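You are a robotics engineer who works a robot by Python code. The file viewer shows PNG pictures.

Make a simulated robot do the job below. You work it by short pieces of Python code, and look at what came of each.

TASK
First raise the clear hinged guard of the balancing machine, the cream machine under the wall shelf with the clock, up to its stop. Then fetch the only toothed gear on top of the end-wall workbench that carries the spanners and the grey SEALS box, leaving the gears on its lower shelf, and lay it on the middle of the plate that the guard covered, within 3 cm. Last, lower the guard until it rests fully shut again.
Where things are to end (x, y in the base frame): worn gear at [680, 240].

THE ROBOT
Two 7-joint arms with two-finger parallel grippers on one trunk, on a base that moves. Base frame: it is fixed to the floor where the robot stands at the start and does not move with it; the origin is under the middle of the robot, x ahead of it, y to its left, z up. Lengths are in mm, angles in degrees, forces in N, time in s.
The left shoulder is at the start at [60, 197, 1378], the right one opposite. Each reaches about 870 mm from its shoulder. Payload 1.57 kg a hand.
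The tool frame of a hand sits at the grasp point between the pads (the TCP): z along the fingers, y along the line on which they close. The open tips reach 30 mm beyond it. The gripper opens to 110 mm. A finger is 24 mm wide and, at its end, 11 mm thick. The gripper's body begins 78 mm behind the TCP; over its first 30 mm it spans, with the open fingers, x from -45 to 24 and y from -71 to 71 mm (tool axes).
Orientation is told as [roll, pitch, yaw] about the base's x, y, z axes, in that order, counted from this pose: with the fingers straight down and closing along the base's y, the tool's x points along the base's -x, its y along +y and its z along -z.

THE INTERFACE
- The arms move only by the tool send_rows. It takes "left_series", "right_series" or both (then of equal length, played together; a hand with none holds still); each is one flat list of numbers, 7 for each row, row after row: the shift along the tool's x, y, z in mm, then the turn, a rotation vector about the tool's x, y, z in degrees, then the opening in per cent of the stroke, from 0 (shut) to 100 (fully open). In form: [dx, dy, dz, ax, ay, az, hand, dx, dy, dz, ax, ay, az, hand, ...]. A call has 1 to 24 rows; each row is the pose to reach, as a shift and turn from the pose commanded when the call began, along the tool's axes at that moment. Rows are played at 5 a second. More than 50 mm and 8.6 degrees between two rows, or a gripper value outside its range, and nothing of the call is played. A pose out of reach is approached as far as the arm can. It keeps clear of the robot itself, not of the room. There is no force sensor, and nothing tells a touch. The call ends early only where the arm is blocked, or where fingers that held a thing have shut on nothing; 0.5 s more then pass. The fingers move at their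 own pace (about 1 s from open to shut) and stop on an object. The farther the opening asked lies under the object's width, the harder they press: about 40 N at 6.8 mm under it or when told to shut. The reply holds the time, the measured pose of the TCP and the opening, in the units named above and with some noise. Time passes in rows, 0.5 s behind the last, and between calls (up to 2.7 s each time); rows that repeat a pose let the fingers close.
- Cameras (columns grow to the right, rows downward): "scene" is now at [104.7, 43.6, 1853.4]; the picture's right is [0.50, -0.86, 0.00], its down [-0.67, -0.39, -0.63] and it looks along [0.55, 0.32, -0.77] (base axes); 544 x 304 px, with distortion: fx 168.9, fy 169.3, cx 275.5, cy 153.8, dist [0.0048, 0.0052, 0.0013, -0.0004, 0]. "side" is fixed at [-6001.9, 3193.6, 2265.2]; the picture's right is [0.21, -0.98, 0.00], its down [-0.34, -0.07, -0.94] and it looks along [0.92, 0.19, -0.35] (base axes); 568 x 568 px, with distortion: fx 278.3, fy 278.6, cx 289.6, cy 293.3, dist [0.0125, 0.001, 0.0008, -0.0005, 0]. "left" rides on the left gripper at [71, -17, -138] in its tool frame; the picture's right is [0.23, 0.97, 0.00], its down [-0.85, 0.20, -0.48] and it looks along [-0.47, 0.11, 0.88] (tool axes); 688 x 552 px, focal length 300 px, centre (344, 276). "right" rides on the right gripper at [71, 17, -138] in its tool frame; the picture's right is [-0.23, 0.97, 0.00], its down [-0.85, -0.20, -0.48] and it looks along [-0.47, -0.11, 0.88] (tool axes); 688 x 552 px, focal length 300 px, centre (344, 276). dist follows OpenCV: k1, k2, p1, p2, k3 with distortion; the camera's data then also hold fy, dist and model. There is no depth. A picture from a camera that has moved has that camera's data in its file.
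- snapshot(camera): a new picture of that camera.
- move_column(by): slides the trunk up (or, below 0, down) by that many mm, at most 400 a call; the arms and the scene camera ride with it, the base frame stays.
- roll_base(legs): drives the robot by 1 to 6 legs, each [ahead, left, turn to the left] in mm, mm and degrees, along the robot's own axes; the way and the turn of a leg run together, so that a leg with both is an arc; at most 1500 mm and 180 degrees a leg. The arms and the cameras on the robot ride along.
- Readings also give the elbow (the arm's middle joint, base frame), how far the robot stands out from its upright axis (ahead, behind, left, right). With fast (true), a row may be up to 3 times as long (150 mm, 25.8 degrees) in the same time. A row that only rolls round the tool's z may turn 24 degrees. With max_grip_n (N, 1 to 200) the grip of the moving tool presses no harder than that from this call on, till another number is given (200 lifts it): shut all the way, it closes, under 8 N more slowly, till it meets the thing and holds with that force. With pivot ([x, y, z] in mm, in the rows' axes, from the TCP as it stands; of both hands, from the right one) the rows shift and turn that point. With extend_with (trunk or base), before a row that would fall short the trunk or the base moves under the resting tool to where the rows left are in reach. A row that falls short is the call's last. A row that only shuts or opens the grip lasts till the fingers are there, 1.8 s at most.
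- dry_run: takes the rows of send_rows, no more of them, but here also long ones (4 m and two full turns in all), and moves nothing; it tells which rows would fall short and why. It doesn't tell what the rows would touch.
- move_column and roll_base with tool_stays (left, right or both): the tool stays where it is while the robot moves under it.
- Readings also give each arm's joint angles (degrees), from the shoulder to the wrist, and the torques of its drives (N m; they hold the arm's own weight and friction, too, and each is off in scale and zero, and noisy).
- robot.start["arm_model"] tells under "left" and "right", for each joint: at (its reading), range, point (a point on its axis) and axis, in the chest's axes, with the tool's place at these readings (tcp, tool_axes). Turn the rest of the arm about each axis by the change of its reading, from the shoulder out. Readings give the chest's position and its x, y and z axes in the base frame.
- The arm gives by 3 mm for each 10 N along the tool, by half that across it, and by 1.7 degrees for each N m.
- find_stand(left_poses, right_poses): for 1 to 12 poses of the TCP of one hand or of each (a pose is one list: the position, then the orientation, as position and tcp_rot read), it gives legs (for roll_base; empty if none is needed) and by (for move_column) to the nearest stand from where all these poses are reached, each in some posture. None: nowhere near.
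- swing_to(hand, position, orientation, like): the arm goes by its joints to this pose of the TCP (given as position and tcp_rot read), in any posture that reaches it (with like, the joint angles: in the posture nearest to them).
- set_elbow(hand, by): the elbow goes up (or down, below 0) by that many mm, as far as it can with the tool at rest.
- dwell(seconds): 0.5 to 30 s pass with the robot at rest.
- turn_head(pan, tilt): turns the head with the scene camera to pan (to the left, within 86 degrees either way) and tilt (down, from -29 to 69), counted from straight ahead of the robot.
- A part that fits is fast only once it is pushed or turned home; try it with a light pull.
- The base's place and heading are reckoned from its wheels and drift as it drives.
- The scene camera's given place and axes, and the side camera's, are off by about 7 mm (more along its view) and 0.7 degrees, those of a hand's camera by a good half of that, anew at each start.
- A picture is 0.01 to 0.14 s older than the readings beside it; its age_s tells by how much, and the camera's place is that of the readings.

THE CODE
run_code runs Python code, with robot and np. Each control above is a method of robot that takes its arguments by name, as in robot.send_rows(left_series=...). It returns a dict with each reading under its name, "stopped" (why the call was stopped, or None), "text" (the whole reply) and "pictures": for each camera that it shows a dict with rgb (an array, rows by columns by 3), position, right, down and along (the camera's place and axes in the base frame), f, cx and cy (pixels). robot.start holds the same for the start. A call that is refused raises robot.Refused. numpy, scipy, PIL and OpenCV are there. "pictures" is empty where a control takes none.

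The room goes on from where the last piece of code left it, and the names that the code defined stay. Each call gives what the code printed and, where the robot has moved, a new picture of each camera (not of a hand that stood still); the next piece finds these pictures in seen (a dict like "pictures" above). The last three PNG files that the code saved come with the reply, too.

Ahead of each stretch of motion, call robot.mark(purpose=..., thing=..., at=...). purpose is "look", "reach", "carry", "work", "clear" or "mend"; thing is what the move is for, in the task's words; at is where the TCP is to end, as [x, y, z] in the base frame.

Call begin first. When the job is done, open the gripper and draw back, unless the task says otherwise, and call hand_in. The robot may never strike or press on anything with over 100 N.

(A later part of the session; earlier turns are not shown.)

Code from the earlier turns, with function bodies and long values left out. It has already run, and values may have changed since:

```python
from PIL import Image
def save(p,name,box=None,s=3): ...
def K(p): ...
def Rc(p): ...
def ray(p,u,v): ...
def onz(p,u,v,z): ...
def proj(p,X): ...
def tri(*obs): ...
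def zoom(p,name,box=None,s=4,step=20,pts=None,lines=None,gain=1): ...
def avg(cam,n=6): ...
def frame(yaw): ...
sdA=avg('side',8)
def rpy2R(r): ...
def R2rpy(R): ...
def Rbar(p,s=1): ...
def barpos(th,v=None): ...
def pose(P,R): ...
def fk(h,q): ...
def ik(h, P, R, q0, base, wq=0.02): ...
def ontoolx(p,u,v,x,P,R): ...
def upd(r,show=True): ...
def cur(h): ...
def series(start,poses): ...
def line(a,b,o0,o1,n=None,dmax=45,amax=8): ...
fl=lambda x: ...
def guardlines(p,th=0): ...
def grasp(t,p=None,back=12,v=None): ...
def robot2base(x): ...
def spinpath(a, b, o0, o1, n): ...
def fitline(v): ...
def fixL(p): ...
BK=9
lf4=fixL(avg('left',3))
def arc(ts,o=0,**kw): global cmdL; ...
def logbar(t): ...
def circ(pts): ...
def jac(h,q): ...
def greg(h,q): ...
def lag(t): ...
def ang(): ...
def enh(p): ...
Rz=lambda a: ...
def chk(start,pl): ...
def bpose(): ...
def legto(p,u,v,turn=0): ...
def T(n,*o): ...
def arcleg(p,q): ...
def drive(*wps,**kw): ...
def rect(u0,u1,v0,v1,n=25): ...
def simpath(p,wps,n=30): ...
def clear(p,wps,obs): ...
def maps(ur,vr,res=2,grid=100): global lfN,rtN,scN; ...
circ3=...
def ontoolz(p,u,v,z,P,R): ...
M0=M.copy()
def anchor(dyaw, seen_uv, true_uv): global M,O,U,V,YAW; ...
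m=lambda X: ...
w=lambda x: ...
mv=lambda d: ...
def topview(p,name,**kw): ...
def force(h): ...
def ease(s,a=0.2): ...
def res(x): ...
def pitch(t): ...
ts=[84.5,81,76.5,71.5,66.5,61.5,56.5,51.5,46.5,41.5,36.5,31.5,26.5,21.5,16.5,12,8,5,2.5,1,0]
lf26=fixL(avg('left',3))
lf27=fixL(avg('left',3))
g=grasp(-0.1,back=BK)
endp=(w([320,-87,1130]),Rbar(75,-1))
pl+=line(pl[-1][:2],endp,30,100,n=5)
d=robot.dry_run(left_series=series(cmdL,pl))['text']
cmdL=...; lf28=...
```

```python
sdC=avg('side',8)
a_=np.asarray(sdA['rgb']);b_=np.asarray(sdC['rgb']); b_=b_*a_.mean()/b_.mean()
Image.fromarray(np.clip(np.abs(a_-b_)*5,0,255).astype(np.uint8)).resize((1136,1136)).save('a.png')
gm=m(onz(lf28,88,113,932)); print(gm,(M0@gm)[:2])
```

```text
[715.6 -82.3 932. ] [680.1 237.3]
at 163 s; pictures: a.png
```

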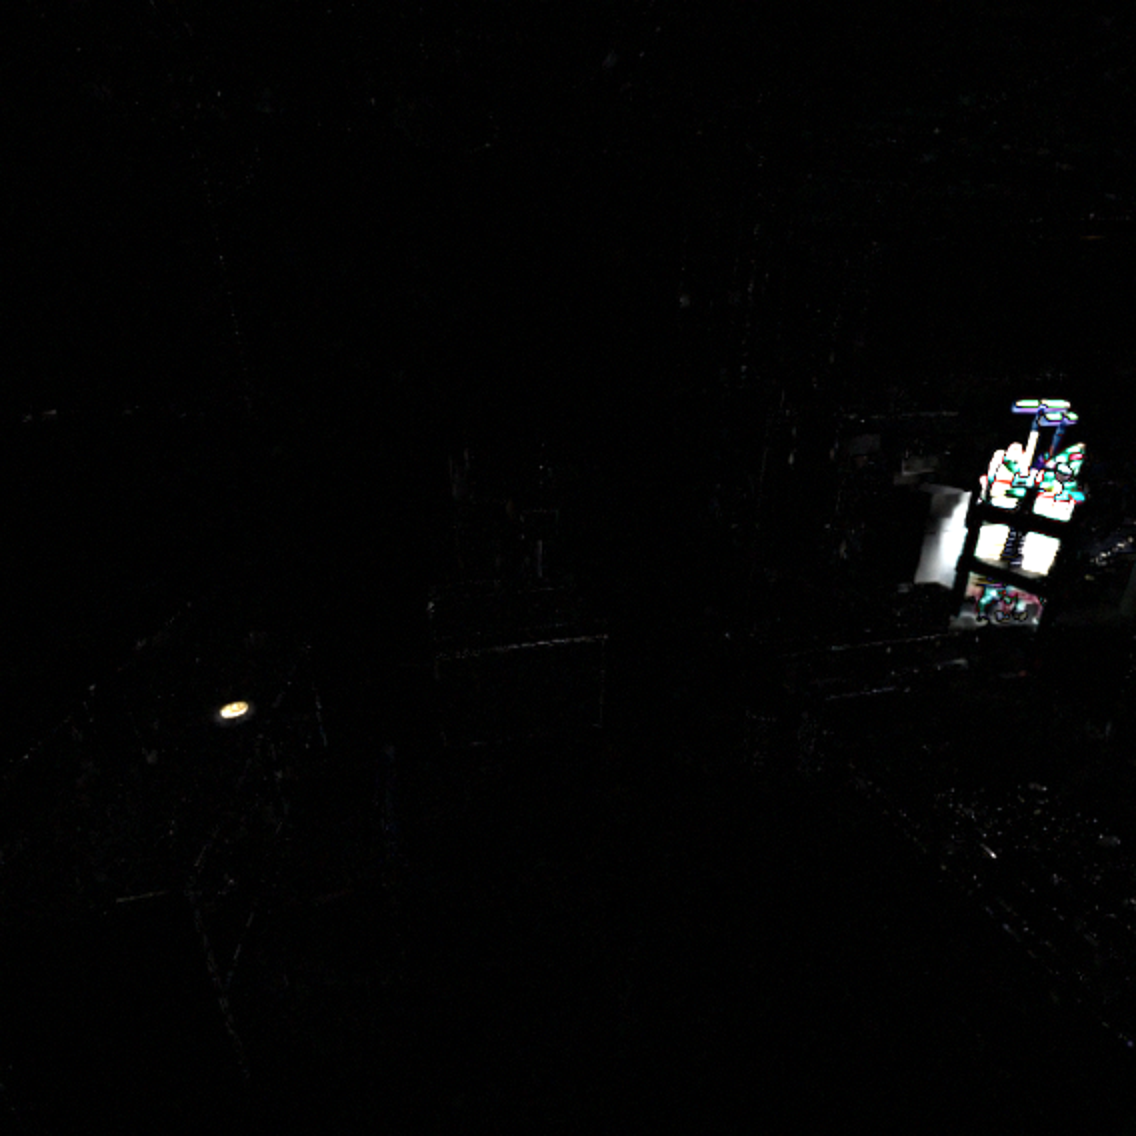

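Request:
hand_in()

```text
Handed in.
```

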